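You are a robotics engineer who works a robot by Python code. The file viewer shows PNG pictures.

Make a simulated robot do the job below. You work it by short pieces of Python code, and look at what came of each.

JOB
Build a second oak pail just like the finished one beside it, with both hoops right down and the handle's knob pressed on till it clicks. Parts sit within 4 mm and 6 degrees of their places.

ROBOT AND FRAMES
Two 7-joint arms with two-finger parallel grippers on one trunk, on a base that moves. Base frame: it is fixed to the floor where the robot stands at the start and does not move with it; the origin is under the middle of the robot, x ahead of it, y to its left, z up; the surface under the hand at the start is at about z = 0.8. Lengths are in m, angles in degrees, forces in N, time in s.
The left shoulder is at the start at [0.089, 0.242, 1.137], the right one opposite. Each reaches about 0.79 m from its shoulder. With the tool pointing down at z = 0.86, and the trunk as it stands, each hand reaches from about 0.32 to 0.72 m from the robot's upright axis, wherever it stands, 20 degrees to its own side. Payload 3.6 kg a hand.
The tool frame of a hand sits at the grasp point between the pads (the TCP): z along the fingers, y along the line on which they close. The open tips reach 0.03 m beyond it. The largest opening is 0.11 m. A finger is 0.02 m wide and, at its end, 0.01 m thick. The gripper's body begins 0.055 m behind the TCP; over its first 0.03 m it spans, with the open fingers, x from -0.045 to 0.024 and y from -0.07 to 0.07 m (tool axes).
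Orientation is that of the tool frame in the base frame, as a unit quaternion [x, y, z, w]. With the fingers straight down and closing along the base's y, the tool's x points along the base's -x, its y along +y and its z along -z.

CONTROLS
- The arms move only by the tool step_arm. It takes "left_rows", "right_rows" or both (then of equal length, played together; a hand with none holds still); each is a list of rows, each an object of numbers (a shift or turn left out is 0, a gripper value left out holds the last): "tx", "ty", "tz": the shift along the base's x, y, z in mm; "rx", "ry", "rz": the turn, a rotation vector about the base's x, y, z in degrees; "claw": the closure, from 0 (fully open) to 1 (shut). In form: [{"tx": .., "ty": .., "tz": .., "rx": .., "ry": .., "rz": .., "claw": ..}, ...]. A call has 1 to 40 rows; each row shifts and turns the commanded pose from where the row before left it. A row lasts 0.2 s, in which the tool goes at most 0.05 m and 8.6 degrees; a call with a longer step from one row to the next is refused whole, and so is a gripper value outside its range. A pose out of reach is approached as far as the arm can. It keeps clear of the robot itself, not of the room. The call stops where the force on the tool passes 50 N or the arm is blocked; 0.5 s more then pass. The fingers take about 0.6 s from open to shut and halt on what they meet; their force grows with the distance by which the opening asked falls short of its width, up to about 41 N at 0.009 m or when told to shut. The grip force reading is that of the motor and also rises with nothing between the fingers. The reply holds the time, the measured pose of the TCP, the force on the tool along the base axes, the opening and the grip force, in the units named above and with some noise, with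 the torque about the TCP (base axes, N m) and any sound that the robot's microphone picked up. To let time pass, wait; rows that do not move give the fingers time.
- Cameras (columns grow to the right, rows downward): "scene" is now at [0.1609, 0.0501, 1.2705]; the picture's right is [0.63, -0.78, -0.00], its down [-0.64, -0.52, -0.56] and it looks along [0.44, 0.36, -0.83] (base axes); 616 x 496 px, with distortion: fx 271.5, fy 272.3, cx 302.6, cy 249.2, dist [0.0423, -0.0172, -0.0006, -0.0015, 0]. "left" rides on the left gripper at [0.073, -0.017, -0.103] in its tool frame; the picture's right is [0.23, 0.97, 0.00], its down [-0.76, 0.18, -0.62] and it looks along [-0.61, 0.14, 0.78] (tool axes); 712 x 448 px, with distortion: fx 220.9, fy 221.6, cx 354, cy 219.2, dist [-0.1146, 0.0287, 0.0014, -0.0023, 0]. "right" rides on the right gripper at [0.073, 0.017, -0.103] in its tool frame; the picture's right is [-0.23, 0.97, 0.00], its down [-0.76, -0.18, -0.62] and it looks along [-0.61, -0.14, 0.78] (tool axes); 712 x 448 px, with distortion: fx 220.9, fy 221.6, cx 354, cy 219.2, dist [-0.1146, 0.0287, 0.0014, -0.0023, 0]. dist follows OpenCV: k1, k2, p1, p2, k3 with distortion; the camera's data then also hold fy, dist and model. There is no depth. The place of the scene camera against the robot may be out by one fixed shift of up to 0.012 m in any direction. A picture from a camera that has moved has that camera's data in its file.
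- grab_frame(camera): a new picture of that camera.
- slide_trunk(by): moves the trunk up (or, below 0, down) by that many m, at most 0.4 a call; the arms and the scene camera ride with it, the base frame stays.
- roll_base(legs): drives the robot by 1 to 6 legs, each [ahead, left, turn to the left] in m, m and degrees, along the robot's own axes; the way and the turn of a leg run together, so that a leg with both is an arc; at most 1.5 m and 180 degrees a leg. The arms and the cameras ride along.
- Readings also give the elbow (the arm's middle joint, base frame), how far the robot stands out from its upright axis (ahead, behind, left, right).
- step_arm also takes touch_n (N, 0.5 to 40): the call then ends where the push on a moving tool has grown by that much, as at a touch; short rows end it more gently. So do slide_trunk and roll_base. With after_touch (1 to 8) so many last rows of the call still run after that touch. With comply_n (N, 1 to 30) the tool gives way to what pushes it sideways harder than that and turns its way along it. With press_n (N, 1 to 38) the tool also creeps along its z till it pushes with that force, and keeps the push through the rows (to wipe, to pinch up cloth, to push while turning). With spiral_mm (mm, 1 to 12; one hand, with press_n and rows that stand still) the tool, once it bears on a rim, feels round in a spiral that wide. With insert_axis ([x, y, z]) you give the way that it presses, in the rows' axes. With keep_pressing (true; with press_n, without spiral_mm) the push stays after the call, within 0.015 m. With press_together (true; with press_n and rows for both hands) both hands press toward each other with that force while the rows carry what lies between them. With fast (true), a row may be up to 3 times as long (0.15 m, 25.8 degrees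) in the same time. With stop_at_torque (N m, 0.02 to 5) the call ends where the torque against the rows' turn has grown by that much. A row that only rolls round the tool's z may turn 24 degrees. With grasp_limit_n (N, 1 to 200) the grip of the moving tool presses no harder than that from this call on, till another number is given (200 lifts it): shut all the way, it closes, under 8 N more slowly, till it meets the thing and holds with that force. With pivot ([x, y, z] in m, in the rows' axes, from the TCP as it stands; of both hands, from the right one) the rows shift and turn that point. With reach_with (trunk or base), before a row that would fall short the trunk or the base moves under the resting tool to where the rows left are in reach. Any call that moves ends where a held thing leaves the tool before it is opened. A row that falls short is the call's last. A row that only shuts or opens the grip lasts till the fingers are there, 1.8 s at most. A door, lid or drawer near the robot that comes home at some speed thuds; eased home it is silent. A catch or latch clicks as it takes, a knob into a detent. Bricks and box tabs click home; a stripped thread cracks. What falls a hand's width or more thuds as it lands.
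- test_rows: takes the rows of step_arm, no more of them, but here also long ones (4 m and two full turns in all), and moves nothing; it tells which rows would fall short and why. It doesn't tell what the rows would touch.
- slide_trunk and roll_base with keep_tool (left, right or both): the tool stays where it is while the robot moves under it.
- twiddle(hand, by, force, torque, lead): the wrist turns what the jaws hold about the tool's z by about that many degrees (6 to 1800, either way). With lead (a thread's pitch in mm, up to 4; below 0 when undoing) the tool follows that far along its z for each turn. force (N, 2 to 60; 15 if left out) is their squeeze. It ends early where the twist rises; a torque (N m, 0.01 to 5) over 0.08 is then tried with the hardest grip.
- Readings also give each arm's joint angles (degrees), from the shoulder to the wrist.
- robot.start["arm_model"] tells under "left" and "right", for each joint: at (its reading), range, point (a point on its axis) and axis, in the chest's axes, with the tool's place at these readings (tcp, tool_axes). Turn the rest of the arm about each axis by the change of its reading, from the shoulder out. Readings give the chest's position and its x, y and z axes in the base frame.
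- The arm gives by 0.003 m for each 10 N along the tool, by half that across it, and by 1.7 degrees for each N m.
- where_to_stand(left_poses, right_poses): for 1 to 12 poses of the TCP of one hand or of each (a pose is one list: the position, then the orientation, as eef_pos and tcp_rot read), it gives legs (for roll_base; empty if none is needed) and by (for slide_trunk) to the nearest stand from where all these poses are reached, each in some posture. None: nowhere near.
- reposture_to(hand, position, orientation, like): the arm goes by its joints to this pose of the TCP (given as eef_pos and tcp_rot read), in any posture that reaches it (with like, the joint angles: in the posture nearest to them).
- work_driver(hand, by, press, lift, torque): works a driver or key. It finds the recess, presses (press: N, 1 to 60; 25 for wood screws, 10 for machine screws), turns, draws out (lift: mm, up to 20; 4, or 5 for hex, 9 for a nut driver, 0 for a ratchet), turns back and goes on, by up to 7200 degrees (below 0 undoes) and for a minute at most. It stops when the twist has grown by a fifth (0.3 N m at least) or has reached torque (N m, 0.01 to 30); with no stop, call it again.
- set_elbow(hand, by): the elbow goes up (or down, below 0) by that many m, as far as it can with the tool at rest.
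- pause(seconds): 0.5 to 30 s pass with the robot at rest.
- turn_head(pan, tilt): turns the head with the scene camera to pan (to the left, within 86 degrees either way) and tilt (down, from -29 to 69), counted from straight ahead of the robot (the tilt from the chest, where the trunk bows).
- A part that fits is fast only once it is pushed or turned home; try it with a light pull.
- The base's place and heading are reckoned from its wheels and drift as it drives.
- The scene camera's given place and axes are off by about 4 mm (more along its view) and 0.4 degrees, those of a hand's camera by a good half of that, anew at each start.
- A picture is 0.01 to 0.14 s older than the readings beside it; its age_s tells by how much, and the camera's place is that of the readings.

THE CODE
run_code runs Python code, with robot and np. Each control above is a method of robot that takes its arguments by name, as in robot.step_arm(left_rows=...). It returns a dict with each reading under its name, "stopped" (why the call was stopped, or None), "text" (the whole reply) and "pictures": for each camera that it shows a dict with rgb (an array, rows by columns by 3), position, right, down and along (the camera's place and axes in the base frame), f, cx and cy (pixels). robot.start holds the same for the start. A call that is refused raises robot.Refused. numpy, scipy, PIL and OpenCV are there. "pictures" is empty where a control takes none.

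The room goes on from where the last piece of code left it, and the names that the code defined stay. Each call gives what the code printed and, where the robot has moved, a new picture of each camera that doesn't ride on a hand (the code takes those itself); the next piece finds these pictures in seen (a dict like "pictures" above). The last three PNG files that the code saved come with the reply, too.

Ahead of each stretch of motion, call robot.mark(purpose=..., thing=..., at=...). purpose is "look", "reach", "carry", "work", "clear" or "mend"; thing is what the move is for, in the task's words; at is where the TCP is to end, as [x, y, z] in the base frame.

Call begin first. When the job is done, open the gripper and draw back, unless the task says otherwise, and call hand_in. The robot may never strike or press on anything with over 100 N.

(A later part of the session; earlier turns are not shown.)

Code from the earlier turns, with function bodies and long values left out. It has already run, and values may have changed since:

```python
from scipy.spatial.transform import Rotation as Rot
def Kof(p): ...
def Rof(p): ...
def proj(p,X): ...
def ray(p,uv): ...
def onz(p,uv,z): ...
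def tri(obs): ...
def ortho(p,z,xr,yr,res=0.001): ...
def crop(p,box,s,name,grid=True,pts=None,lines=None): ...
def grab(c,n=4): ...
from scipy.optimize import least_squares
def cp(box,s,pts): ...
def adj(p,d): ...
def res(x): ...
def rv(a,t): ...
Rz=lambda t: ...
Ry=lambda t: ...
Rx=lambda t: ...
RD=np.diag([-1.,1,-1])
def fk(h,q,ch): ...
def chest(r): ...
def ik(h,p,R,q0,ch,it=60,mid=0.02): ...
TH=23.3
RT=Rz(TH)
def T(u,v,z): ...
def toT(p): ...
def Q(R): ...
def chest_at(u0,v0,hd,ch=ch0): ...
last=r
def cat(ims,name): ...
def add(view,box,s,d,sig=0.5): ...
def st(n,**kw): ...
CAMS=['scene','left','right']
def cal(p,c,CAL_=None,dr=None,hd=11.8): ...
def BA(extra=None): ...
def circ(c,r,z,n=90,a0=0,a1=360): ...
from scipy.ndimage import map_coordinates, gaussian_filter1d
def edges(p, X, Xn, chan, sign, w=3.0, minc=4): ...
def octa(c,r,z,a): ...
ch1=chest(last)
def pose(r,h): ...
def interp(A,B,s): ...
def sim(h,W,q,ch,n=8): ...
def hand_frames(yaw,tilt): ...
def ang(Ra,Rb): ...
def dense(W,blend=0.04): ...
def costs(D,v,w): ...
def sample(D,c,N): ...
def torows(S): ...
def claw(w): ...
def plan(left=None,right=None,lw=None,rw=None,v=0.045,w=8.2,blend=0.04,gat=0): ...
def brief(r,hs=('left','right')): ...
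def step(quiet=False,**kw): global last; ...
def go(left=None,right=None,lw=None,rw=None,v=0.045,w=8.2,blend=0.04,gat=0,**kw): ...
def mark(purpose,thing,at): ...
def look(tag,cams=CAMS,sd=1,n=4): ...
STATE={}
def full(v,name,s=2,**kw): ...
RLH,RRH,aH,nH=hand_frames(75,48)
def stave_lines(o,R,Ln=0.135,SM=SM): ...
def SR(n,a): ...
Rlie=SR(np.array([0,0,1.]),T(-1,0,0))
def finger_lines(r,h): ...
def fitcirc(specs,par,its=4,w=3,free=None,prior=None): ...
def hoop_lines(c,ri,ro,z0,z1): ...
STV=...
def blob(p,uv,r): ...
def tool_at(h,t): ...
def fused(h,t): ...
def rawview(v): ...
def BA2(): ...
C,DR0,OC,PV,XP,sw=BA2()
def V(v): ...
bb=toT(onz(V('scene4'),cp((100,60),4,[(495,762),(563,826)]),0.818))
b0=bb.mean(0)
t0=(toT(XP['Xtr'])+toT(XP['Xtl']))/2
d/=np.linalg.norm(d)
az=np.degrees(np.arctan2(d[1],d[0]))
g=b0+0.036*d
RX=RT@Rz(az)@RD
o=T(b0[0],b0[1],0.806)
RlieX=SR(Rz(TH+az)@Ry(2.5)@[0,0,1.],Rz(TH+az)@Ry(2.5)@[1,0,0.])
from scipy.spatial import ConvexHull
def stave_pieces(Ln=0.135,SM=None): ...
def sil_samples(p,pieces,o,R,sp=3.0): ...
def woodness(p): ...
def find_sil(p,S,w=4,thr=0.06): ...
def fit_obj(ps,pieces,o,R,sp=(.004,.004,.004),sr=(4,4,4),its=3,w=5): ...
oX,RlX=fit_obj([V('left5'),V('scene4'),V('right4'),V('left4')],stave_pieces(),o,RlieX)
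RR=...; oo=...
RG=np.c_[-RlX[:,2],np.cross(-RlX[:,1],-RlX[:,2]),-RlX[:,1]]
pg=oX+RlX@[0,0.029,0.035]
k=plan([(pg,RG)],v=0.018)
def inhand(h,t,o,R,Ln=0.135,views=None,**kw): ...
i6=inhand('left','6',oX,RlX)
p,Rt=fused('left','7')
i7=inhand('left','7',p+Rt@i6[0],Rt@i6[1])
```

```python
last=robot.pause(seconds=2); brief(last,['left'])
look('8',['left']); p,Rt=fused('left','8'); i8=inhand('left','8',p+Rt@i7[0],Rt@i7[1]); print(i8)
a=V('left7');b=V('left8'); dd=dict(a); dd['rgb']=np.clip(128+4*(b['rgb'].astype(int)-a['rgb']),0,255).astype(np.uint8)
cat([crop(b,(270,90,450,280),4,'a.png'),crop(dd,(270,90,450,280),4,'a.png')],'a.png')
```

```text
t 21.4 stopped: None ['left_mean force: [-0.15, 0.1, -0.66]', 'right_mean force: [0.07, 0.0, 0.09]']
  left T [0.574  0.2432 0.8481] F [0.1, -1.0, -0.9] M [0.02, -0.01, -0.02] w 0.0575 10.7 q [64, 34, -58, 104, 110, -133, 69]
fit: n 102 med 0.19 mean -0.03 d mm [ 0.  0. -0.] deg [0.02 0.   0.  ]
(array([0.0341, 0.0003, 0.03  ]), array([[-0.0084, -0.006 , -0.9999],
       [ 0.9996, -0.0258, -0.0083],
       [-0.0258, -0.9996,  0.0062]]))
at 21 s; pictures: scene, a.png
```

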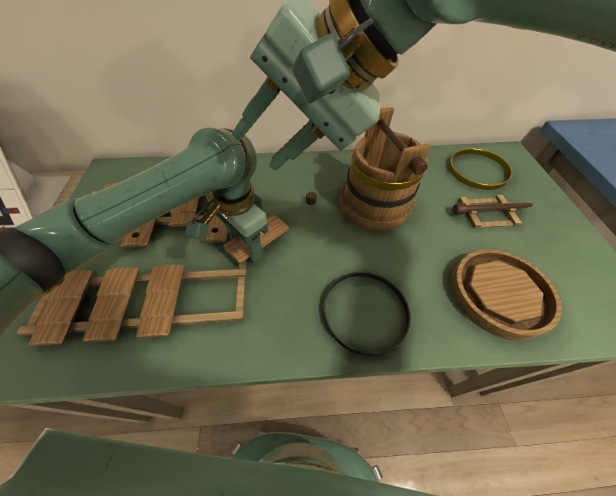

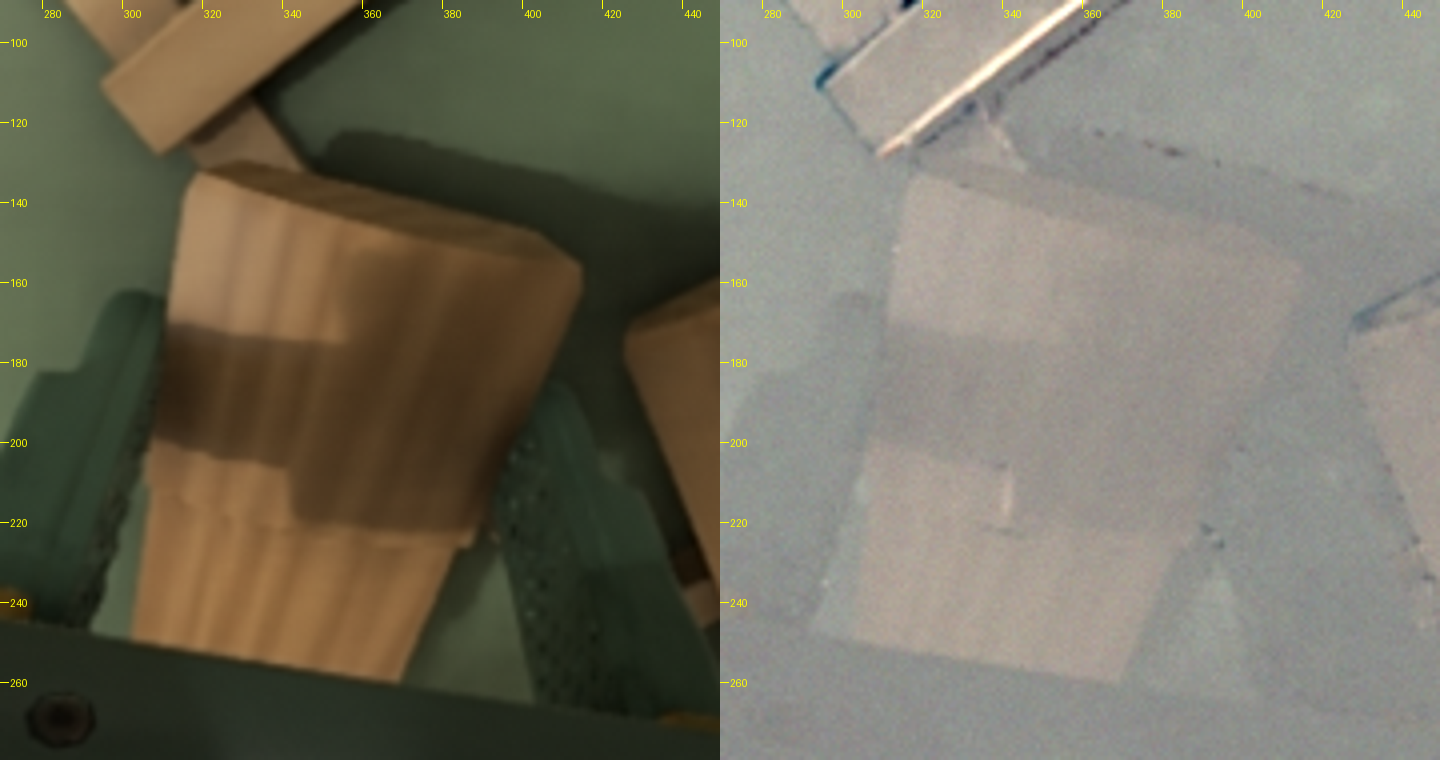

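```python
FL=np.diag([-1.,-1,1])
Hp=T(0.54,0.23,0.905); RLH,RRH,aH,nH=hand_frames(75,42)
def right_grasp(pL,RL,inL,Ln,mirror=False,depth=0.028):
    o=pL+RL@inL[0]; R=RL@inL[1]; n=R[:,1]; a=R[:,2]
    RR=np.c_[np.cross(n,-a),n,-a]
    return o+R@[0,0.0056,Ln+0.03-depth],(RR@FL if mirror else RR),a
inL=(np.array([0.0341,0.0002,0.030]),Rot.from_matrix([i8[1],np.array([[0,0,-1.],[1,0,0],[0,-1,0]])]).mean().as_matrix())
pr,RR,a=right_grasp(Hp,RLH@FL,inL,0.135)
LW=[(pose(last,'left')[0]+[0,0,0.025],RG),(Hp,RLH@FL)]; RW=[(pr+a*0.06,RR)]
print(sim('left',[pose(last,'left')]+LW,last['left_joint angles'],ch1)[-1]); print(sim('right',[pose(last,'right')]+RW+[(pr,RR)],last['right_joint angles'],ch1))
print(sim('left',[(T(0.5,0.39,0.835),RT@RD),(Hp,RLH)],STATE['3']['left_joint angles'],ch1))
print(robot.test_rows(**plan(LW,RW,v=0.02,w=5))['text'])
mark('carry','stave',Hp)
go(LW,RW,v=0.02,w=5)
look('9')
p,Rt=fused('left','9'); i9=inhand('left','9',p+Rt@i8[0],Rt@i8[1]); print(i9)
i9=inhand('left','9',p+Rt@i8[0],Rt@i8[1],views=['left9','scene9','right9']); print(i9)
Ls=stave_lines(p+Rt@i9[0],Rt@i9[1])+finger_lines(last,'left')+finger_lines(last,'right')
crop(V('scene9'),(130,120,370,320),5,'a.png',lines=Ls)
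crop(V('left9'),(270,90,450,280),4,'b.png',lines=Ls)
crop(V('right9'),(260,100,460,290),6,'c.png',lines=Ls)
```

```text
([53, 50, -45, 111, 122, -89, -22], np.float64(0.0), 30, [0.4, 0.58, 0.99])
[([92, 35, -82, 116, 106, -55, 95], np.float64(0.0), 28, [0.33, -0.29, 1.1]), ([86, 27, -83, 110, 96, -55, 97], np.float64(0.0), 29, [0.35, -0.26, 1.06])]
[([69, 56, -66, 111, 124, -74, 150], np.float64(0.0), 21, [0.41, 0.59, 1.04])]
every row is in reach
t 25.0 stopped: None ["left joints allow a turn about the tool's z of: [190.0, -200.0]", "right joints allow a turn about the tool's z of: [130.0, -270.0]"]
  left T [0.5403 0.2299 0.9042] F [0.2, 0.2, 0.1] M [-0.02, 0.0, 0.02] w 0.0575 10.3 q [39, 33, -19, 111, 122, -120, -8]
  right T [0.5048 0.0965 0.997 ] F [0.1, 1.4, 0.1] M [0.01, 0.01, 0.01] w 0.0403 0.1 q [96, 36, -86, 116, 107, -52, 94]
  err left [ 0.3  0.1 -0.8] [ 0.11  0.04 -0.06]
  err right [ 1.3 -0.1  1.6] [ 0.05  0.26 -0.02]
fit: n 91 med 0.16 mean -0.0 d mm [-0.1  0.4  0.2] deg [ 1.13  0.19 -0.95]
(array([0.0339, 0.0002, 0.0297]), array([[-0.0049, -0.0258, -0.9997],
       [ 0.9999, -0.0094, -0.0047],
       [-0.0092, -0.9996,  0.0258]]))
fit: n 165 med 0.25 mean 0.14 d mm [-0.2  0.1  0.3] deg [-0.52 -0.01 -1.83]
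(array([0.0338, 0.0001, 0.0299]), array([[-0.0085,  0.0027, -1.    ],
       [ 0.9999,  0.0062, -0.0085],
       [ 0.0061, -1.    , -0.0028]]))
at 25 s; pictures: scene, a.png, b.png, c.png
```

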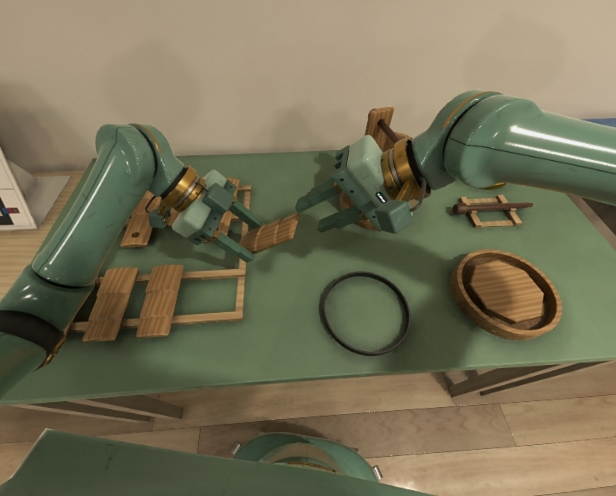

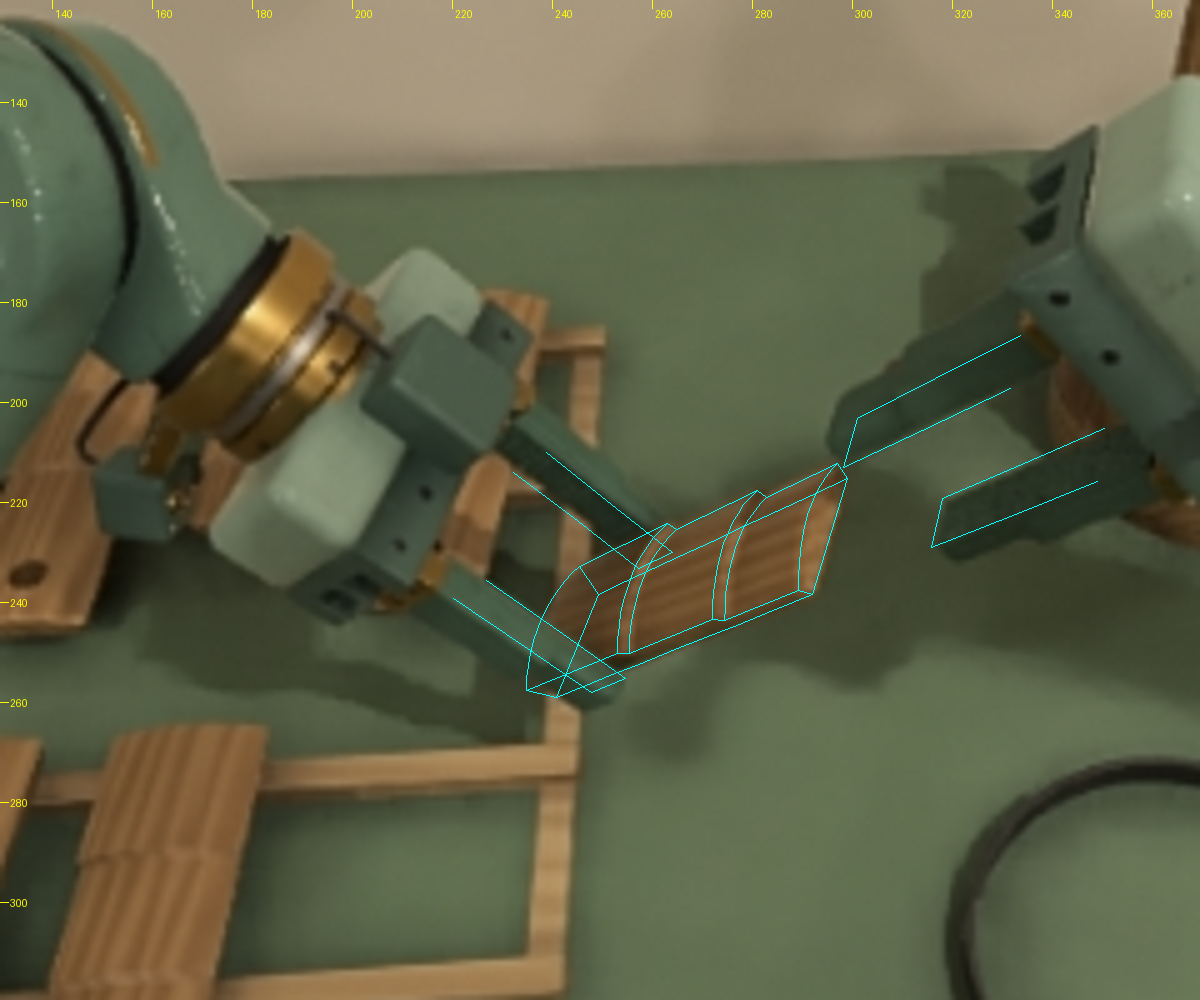

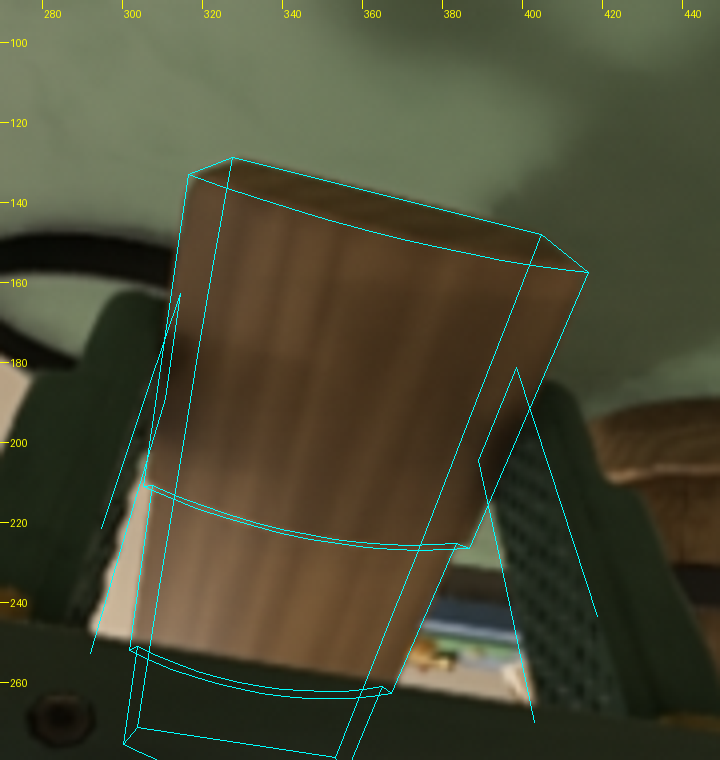

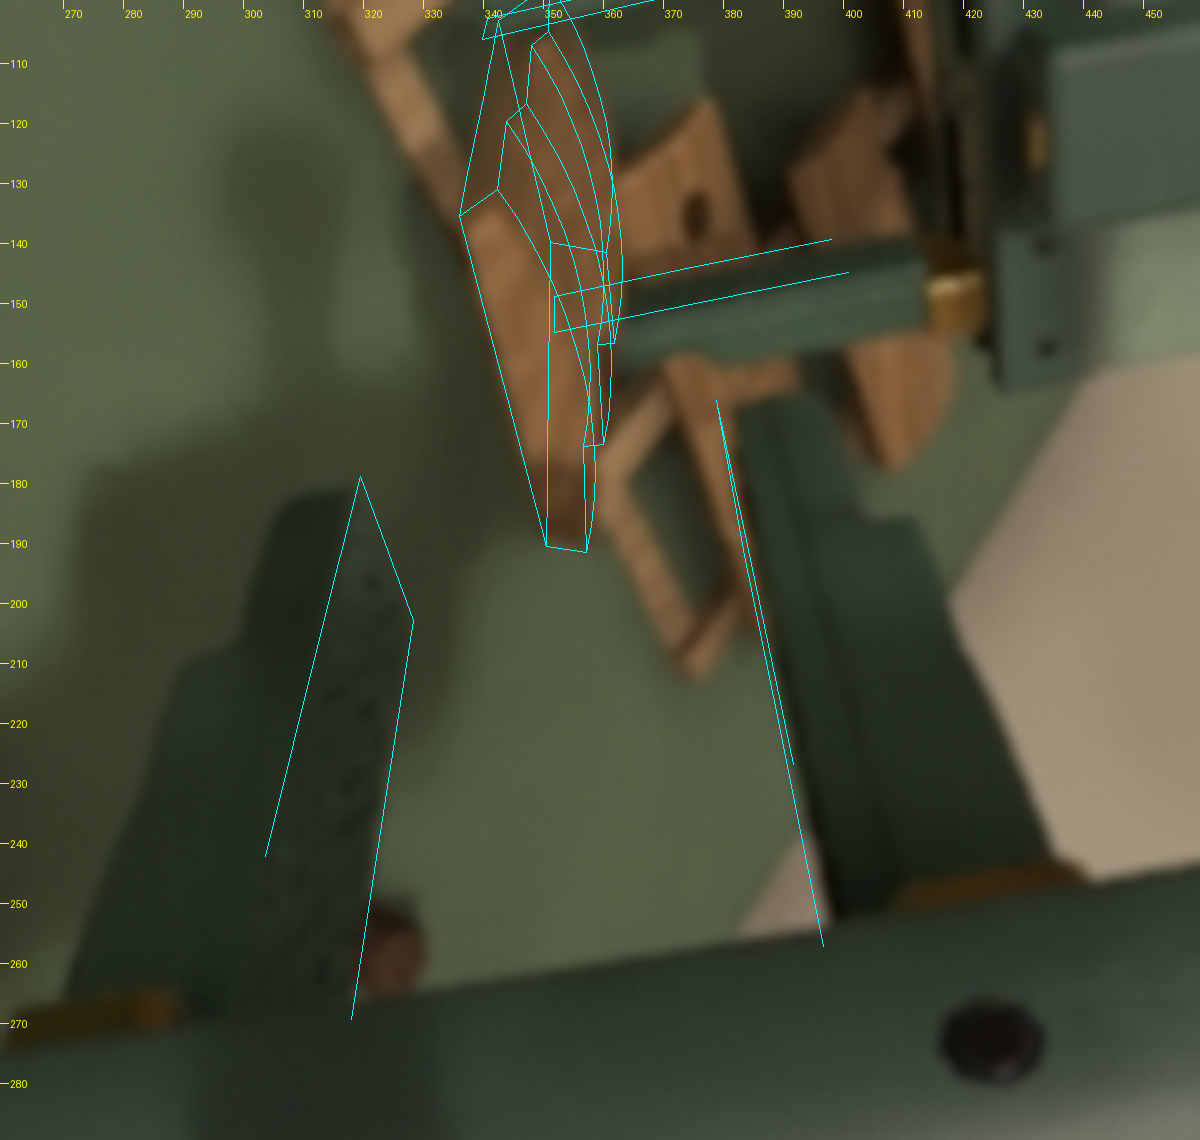

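```python
inL=(np.array([0.034,0.0001,0.0299]),Rot.from_matrix([i9[1],i9[1],i8[1]]).mean().as_matrix())
pL,RL=fused('left','9'); pr,RR,a=right_grasp(pL,RL,inL,0.135)
mark('reach','stave',pr)
k=plan(None,[(pr,RR)],v=0.022); k['right_rows']+=[{'claw':1.0}]
step(**k,grasp_limit_n=25)
look('10')
pL,RL=fused('left','10'); Ls=stave_lines(pL+RL@inL[0],RL@inL[1])+finger_lines(last,'right')
cat([crop(V('scene10'),(200,170,340,280),5,'a.png',lines=Ls),crop(V('right10'),(300,90,420,290),5,'c.png',lines=Ls)],'a.png')
```

```text
t 27.5 stopped: None ["right joints allow a turn about the tool's z of: [140.0, -270.0]"]
  left T [0.5407 0.2299 0.9042] F [0.6, 0.9, -1.1] M [0.02, 0.06, 0.03] w 0.0575 10.5 q [39, 33, -19, 111, 122, -120, -8]
  right T [0.515  0.1402 0.9555] F [-1.2, -0.3, 0.1] M [-0.06, 0.01, 0.02] w 0.011 25.1 q [92, 27, -89, 110, 97, -48, 98]
at 28 s; pictures: scene, c.png, a.png
```

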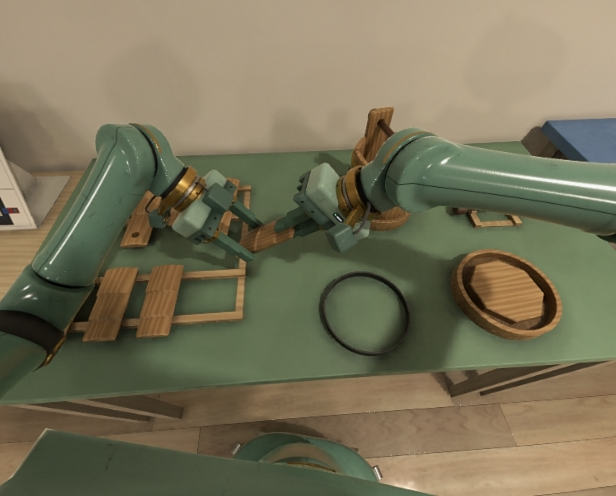

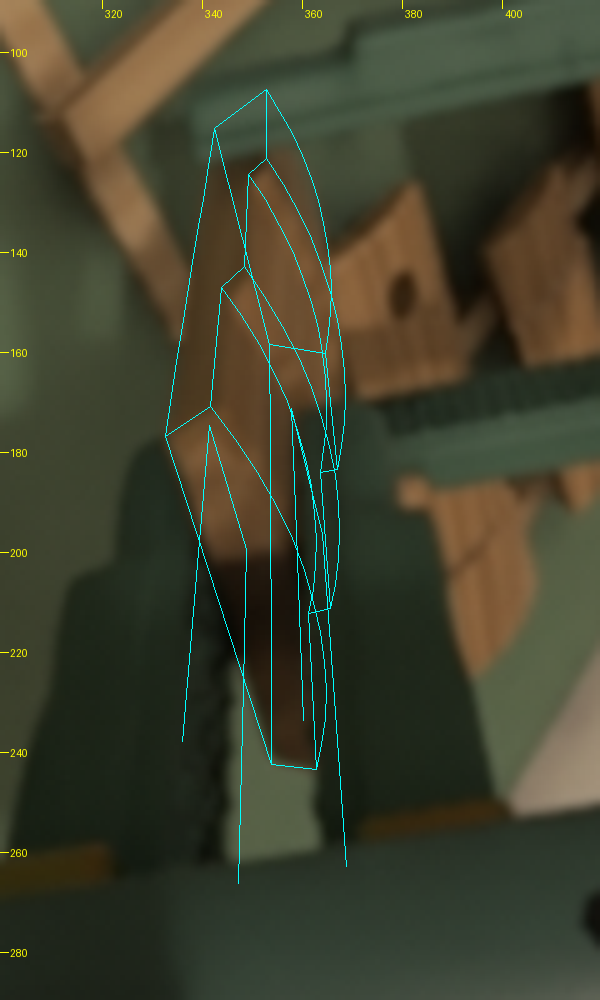

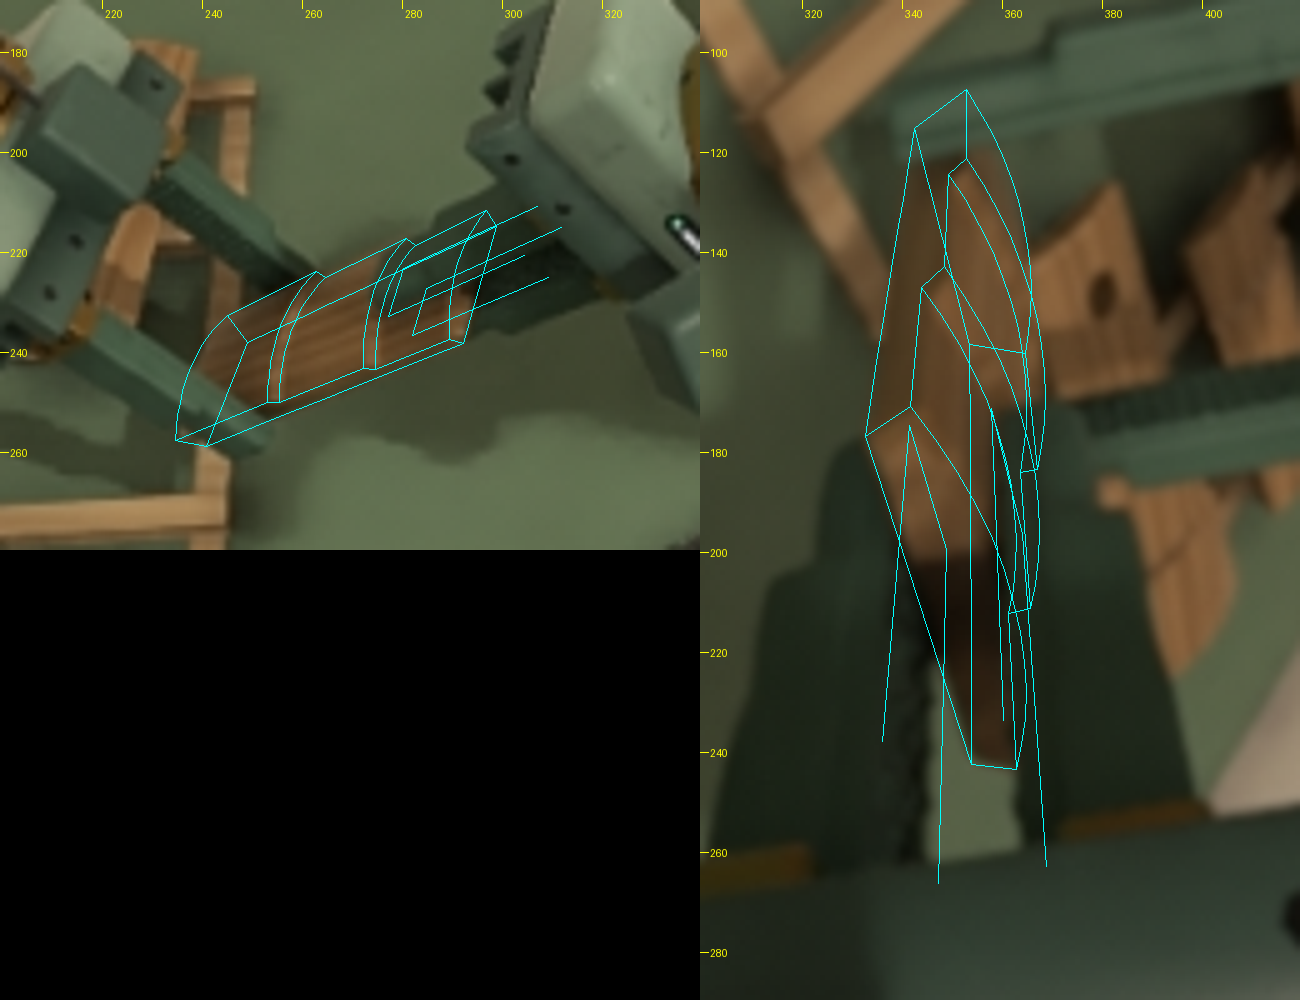

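```python
cB=np.array([OC[0],OC[1],0]); A0=OC[4]-22.5; ZF=0.812; ZR=0.829; AP=0.060
print(toT(cB),A0-TH)
def slot(k,dz=0,dr=0,dt=0):
    R=SR(Rz(A0+45*k)@[1,0,0.],np.array([0,0,1.]))
    return cB+R@[dt,AP+dr,ZF+dz],R
def tool_for(S,inH):
    R=S[1]@inH[1].T; return S[0]-R@inH[0],R
def nominalR(Ln,mirror):
    o=np.array([0,-0.0057,Ln+0.002]); R=SR(np.array([0,1.,0]),np.array([0,0,-1.]))
    return (FL@o,FL@R) if mirror else (o,R)
inR=nominalR(0.135,False)
RPK=RT@RD@FL; GA=0.038
STV['F1']=(0.536,0.3893,0.135);STV['F2']=(0.5354,0.4745,0.135);STV['F3']=(0.5348,0.5595,0.135)
hov=T(STV['F1'][0]-GA,STV['F1'][1],0.875)
tg=tool_for(slot(1,0.030),inR)
pL,RL=pose(last,'left'); pR,RR=pose(last,'right')
LW=[(pL-RL[:,2]*0.04,RL),(hov+[0,0,0.03],interp((0,RL),(0,RPK),0.9)[1]),(hov,RPK)]
RW=[(pR-RR[:,2]*0.04+RL[:,2]*0.015,RR),(tg[0]+[0,0,0.03],interp((0,RR),(0,tg[1]),0.97)[1]),tg]
k=plan(LW,RW,v=0.035,w=7)
k['left_rows']=[{'claw':claw(0.076)}]+k['left_rows']; k['right_rows']=[{}]+k['right_rows']
print(robot.test_rows(**k)['text'])
mark('carry','stave',tg[0])
step(**k)
look('11')
p,Rt=fused('right','11')
def base_lines(): return [circ(cB,0.0785,ZR),circ(cB,0.087,ZR),octa(cB,0.0628,ZR,A0+22.5)]
Ls=stave_lines(p+Rt@inR[0],Rt@inR[1])+base_lines()
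crop(V('scene11'),(430,170,580,345),6,'a.png',lines=Ls)
crop(V('right11'),(170,40,420,260),5,'b.png',lines=Ls)
crop(V('right11'),(170,40,420,260),5,'c.png')
```

```text
[ 0.4451 -0.2427  0.    ] 10.386805818630993
every row is in reach
t 31.2 stopped: None ["left joints allow a turn about the tool's z of: [120.0, -250.0]", "right joints allow a turn about the tool's z of: [80.0, -320.0]"]
  left T [0.4997 0.3895 0.876 ] F [0.0, -0.4, 0.6] M [-0.01, -0.01, 0.0] w 0.0755 0.0 q [35, 58, -27, 129, 120, -139, -65]
  right T [ 0.4822 -0.1867  0.98  ] F [-0.3, -0.3, -0.5] M [0.02, 0.01, 0.02] w 0.011 25.1 q [118, 54, -106, 110, 130, -102, 109]
at 31 s; pictures: scene, a.png, b.png, c.png
```

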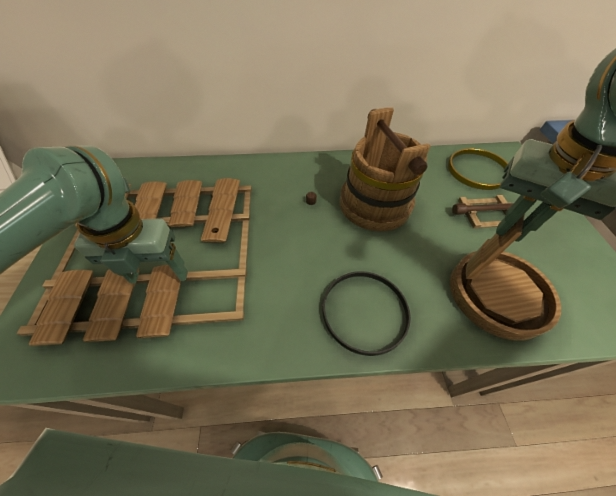

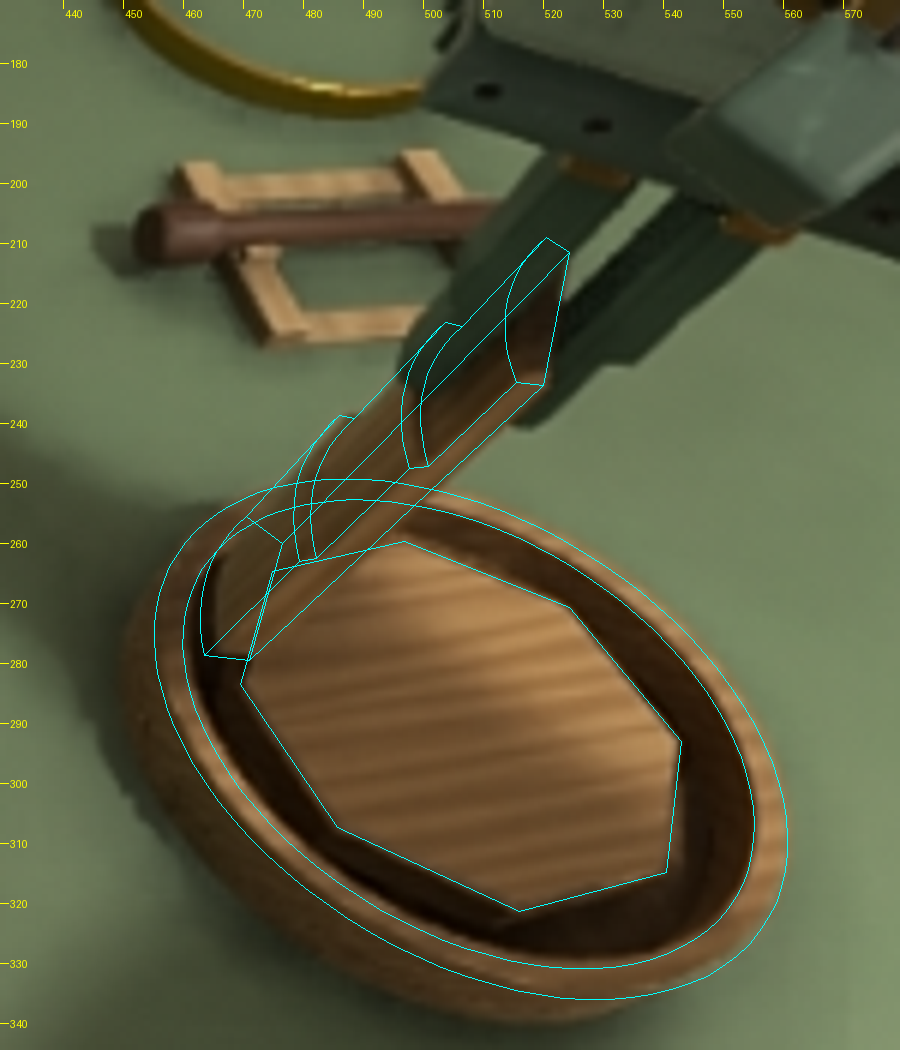

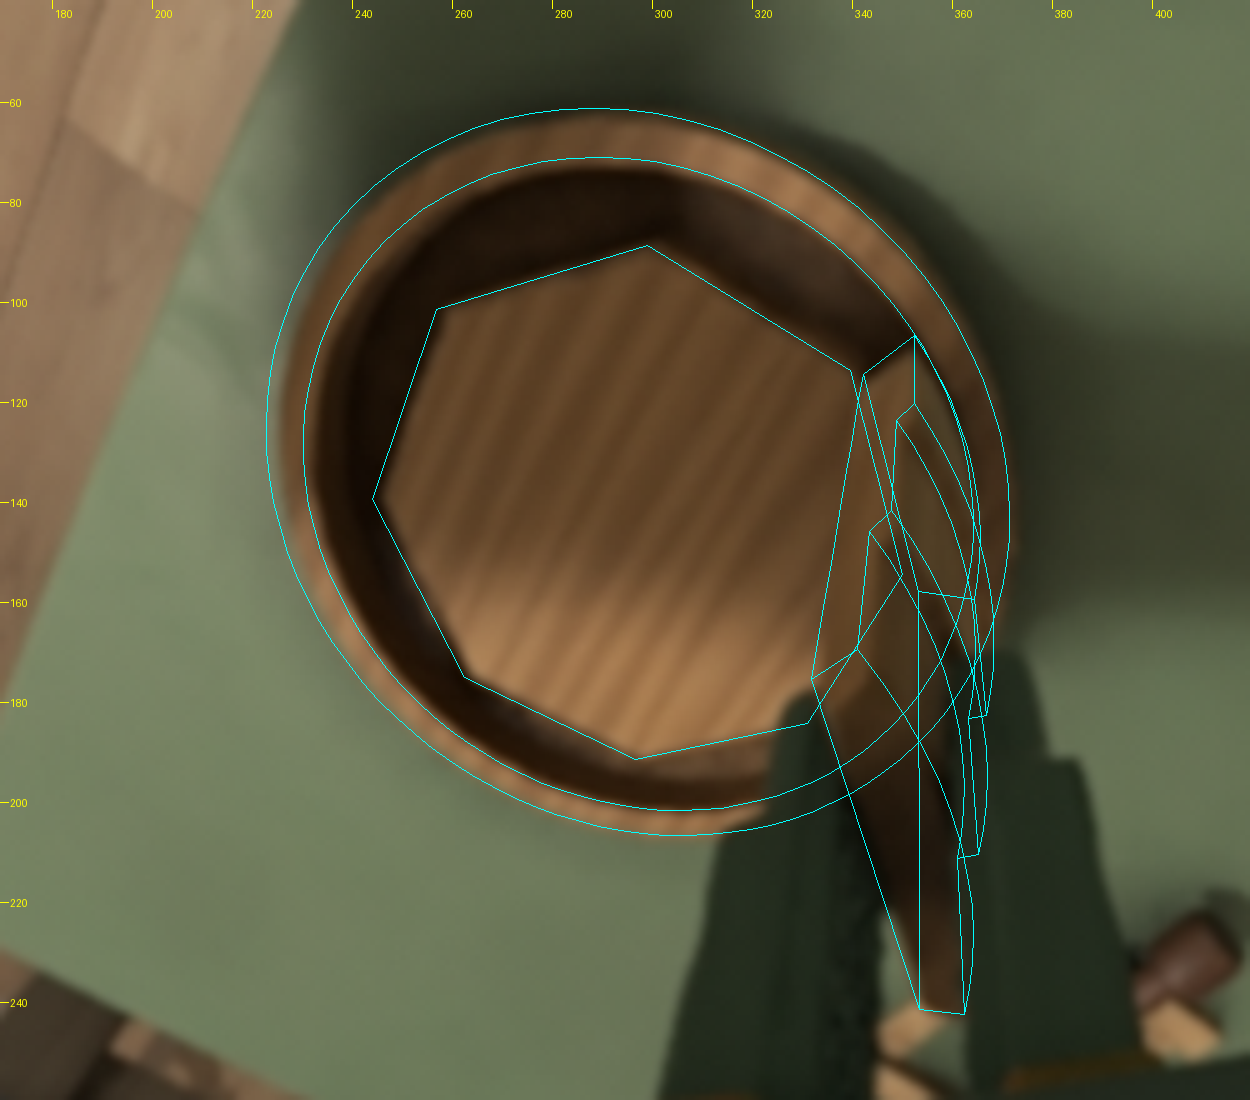

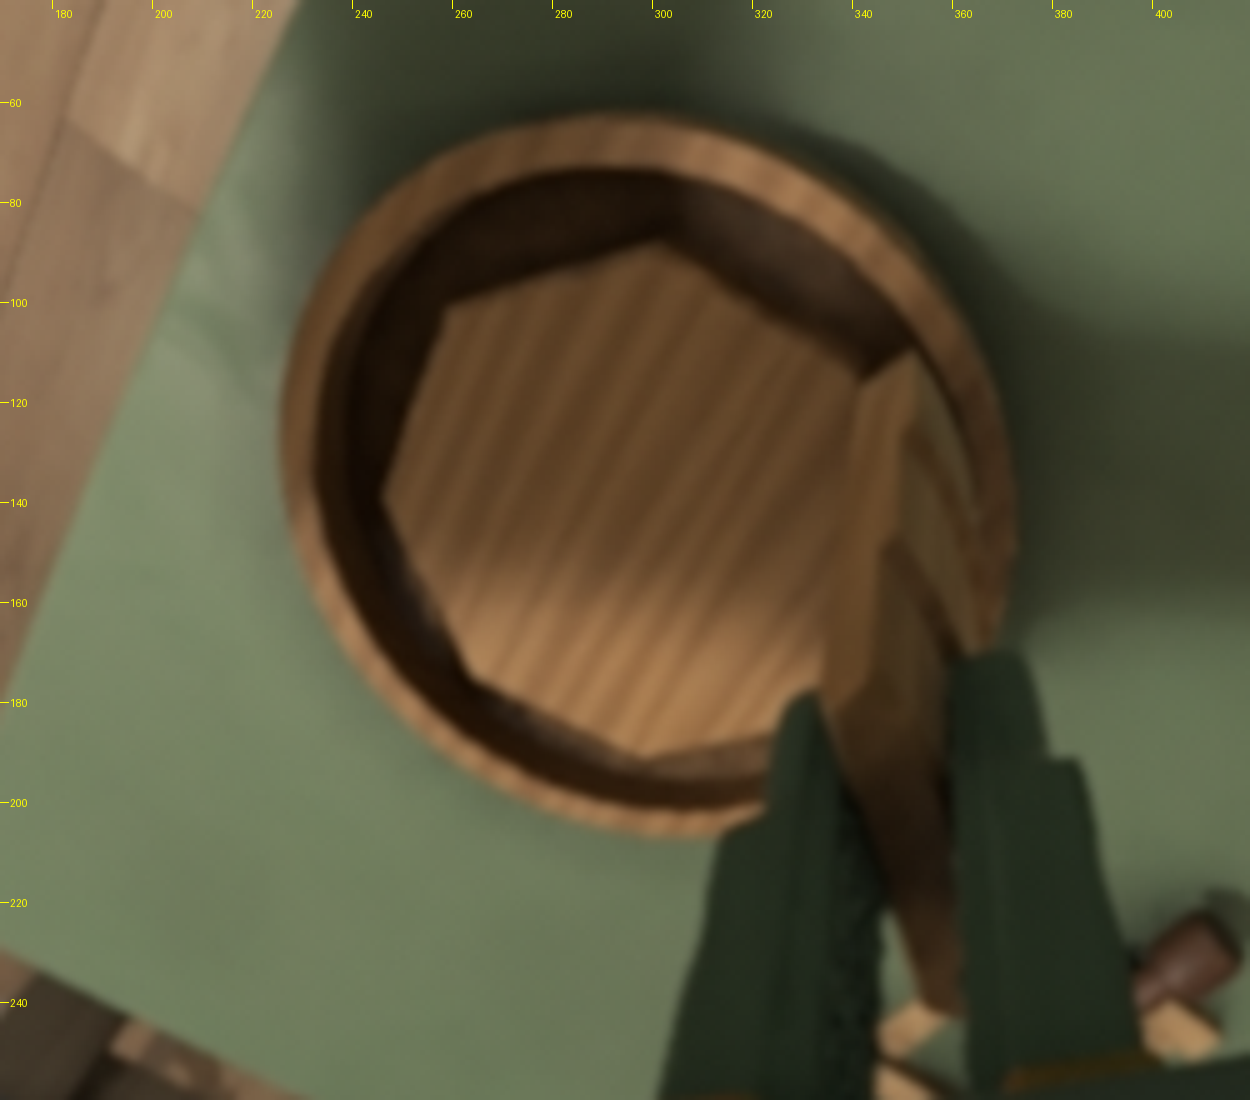

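```python
def octside(x,i,d):
    a=x[6]+45*i; n=Rz(a)@[1,0,0.]; t=Rz(a)@[0,1.,0]
    return np.array([[x[0],x[1],x[2]]+n*(x[5]+d)+t*s for s in np.linspace(-0.019,0.019,10)])
def base_specs(p,ks,x6):
    S=[]
    for i in ks:
        a=x6+45*i
        S.append((p,lambda x,d,i=i:octside(x,i,d),[1,0,0],-1))
        S.append((p,lambda x,d,a=a:circ(x,x[3]+d,x[2],12,a-21,a+21),[1,0,0],1))
        S.append((p,lambda x,d,a=a:circ(x,x[4]+d,x[2],12,a-21,a+21),[3,-3,0],-1))
    return S
x0=[cB[0],cB[1],ZR,0.0785,0.087,0.058,A0]
for specs in [base_specs(V('right11'),[2,3,4,5,6,7],A0)+base_specs(V('scene1'),range(8),A0)+base_specs(V('scene4'),range(8),A0)+base_specs(V('right1'),range(8),A0)]:
    x,m,n=fitcirc(specs,x0,w=4); print(x,toT(x[:3]),m,n)
x2,m,n=fitcirc(base_specs(V('right11'),[2,3,4,5,6,7],A0),x,w=4,free=[0,1,3,4,5,6]); print(x2,toT(x2[:3]),m,n)
x3,m,n=fitcirc(base_specs(V('scene11'),[2,3,4,5,6,7],A0),x,w=3,free=[0,1,3,4,5,6]); print(x3,toT(x3[:3]),m,n)
print(toT(fused('right','11')[0]),toT(tool_at('right','11')[0]),toT(tg[0]))
print(np.degrees(Rot.from_matrix(fused('right','11')[1]@tg[1].T).as_rotvec()))
```

```text
[ 0.505  -0.0461  0.8306  0.0771  0.086   0.0575 33.7495] [ 0.4456 -0.2421  0.8306] 0.4007988991083321 1009
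[ 0.5057 -0.0449  0.8306  0.0773  0.0858  0.0577 33.3527] [ 0.4467 -0.2413  0.8306] 0.30576897145656917 195
[ 0.5052 -0.0469  0.8306  0.0776  0.0859  0.0591 37.0797] [ 0.4455 -0.2429  0.8306] 0.2995401451132508 204
[ 0.4817 -0.1858  0.9803] [ 0.4813 -0.1849  0.9805] [ 0.4824 -0.1886  0.979 ]
[-0.0439 -0.3542  0.2212]
at 31 s; pictures: none, as the robot has not moved
```

```python
cB=np.array([0.5054,-0.0455,0]); A0=33.5; ZR=0.830; AP=0.0586
SM=dict(ap=0.0586,R=[0.0762,0.0730,0.0699],z=[0.055,0.100],gap=0.0003)
def relplan(h,cur,W,v=0.045,w=8.2,blend=0.04):
    d=dense([cur]+W,blend); c=costs(d,v,w); N=int(np.ceil(c[-1])); N=N+1 if N>=2 else 1
    return torows(sample(d,c,N))
off=np.r_[x2[:2]-cB[:2],0]*0.8
cur=fused('right','11'); cur=(cur[0]-off,cur[1])
inR1=(inR[0]+[-0.0004,0,0],inR[1])
W=[tool_for(slot(1,0.023),inR1),tool_for(slot(1,-0.006),inR1)]
mark('carry','stave',tool_for(slot(1),inR1)[0])
step(right_rows=relplan('right',cur,W,v=0.004,blend=0.002),touch_n=5)
look('12',['scene','right'])
p,Rt=fused('right','12'); print('foot',toT(p+Rt@inR[0]))
def base_lines(): return [circ(cB,0.0773,ZR),circ(cB,0.086,ZR),octa(cB,0.0624,ZR,A0+22.5)]
Ls=stave_lines(p+Rt@inR[0],Rt@inR[1],SM=SM)+base_lines()
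cat([crop(V('scene12'),(440,190,570,345),5,'a.png'),crop(V('right12'),(200,40,420,260),4,'a.png')],'a.png')
```

```text
t 33.8 stopped: stopped in row 10 (right hand): the force on the tool changed by as much as was asked; the commanded pose now lies on the row's line, as far along as the tool got ["right joints allow a turn about the tool's z of: [80.0, -320.0]", "stopped in row 10 (right hand): the force on the tool changed by as much as was asked; the commanded pose now lies on the row's line, as far along as the tool got"]
  left T [0.4993 0.3893 0.8762] F [-0.1, 0.6, 1.1] M [0.01, 0.02, 0.02] w 0.0755 0.1 q [36, 58, -28, 129, 121, -139, -65]
  right T [ 0.4815 -0.1888  0.9489] F [0.9, 0.0, -1.0] M [0.06, -0.03, 0.01] w 0.011 24.9 q [114, 54, -106, 109, 126, -99, 107]
foot [ 0.4788 -0.1935  0.8125]
at 34 s; pictures: scene, a.png
```

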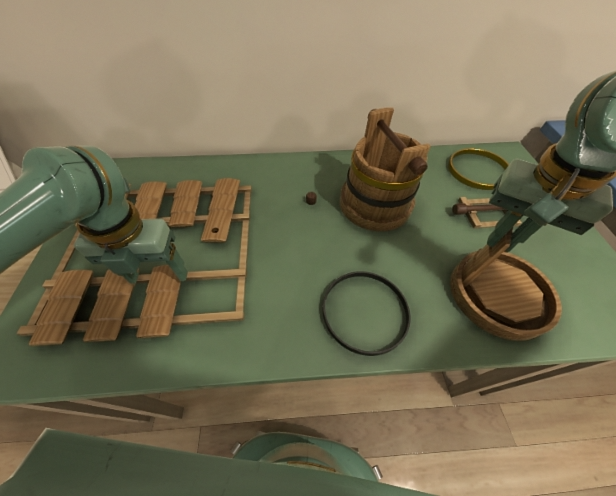

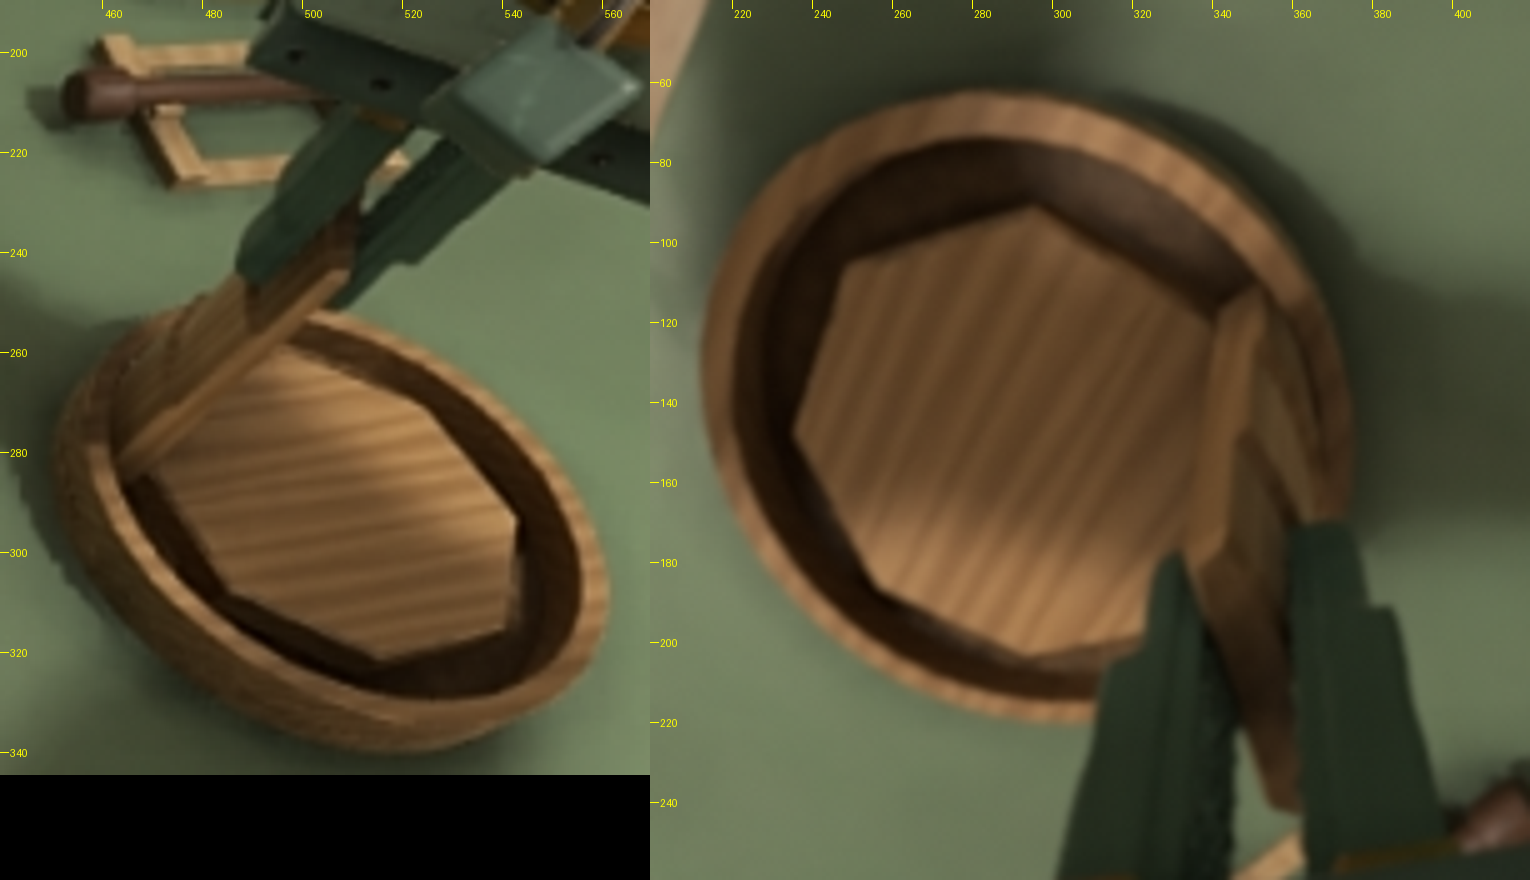

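```python
TAG=[12]
def lk(cams=CAMS,sd=1):
    TAG[0]+=1; t=str(TAG[0]); look(t,cams,sd,n=3); return t
def pad(k):
    n=max(len(v) for v in k.values())
    return {h:v+[{} for i in range(n-len(v))] for h,v in k.items()}
def locate(name,t,yaw=0):
    u,v,Ln=STV[name]
    o,R=fit_obj([V('left'+t)],stave_pieces(Ln),T(u,v,0.8128),Rz(yaw)@Rlie,sp=(.004,.0007,.004),sr=(0.1,2,0.1)); print(name,toT(o)); return o,R
def grip_pose(o,R,ga=None):
    RG=np.c_[-R[:,2],np.cross(-R[:,1],-R[:,2]),-R[:,1]]; return o+R@[0,0.029,ga or GA],RG
def release_and_pick(name,yaw=0,release=True,ga=None):
    global inL,Ln
    t=lk(['left']); o,R=locate(name,t,yaw); G=grip_pose(o,R,ga); Ln=STV[name][2]
    k={'left_rows':relplan('left',fused('left',t),[G],v=0.016)}
    if release:
        cur=pose(last,'right')
        k['right_rows']=[{'claw':claw(0.032)},{},{'tz':12},{'tz':25},{'tz':10}]
    k=pad(k); k['left_rows']+=[{'claw':1.0}]; k=pad(k)
    mark('reach','stave',G[0]); step(**k,grasp_limit_n=9)
    inL=(G[1].T@(o-G[0]),G[1].T@R)
release_and_pick('F1')
t=lk()
p,Rt=fused('left',t); print(inhand('left',t,p+Rt@inL[0],Rt@inL[1]))
Ls=stave_lines(*slot(1),SM=SM)+base_lines()
cat([crop(V('scene'+t),(440,190,570,345),5,'a.png',lines=Ls),crop(V('right'+t),(200,40,420,260),4,'a.png',lines=Ls)],'a.png')
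crop(V('left'+t),(270,90,450,280),4,'b.png')
```

```text
fit: n 97 med 0.14 mean -0.01 d mm [-1.5  1.8 -0.7] deg [-0.02  0.14  0.01]
F1 [0.5367 0.3908 0.8146]
t 36.9 stopped: None ["left joints allow a turn about the tool's z of: [110.0, -250.0]", "right joints allow a turn about the tool's z of: [80.0, -320.0]"]
  left T [0.4989 0.388  0.8437] F [-0.3, -0.4, -0.9] M [0.04, -0.04, -0.01] w 0.0573 10.5 q [29, 54, -25, 127, 112, -137, -70]
  right T [ 0.4827 -0.1897  0.9964] F [0.5, 0.0, 0.2] M [0.01, 0.02, 0.01] w 0.032 0.0 q [120, 54, -106, 108, 134, -105, 109]
fit: n 85 med 0.23 mean 0.0 d mm [-0.2 -1.2  0. ] deg [-0.82 -0.25 -0.55]
(array([ 0.038 , -0.0002,  0.0302]), array([[-0.0044,  0.0142, -0.9999],
       [ 0.9999,  0.0097, -0.0042],
       [ 0.0096, -0.9999, -0.0143]]))
at 37 s; pictures: scene, a.png, b.png
```

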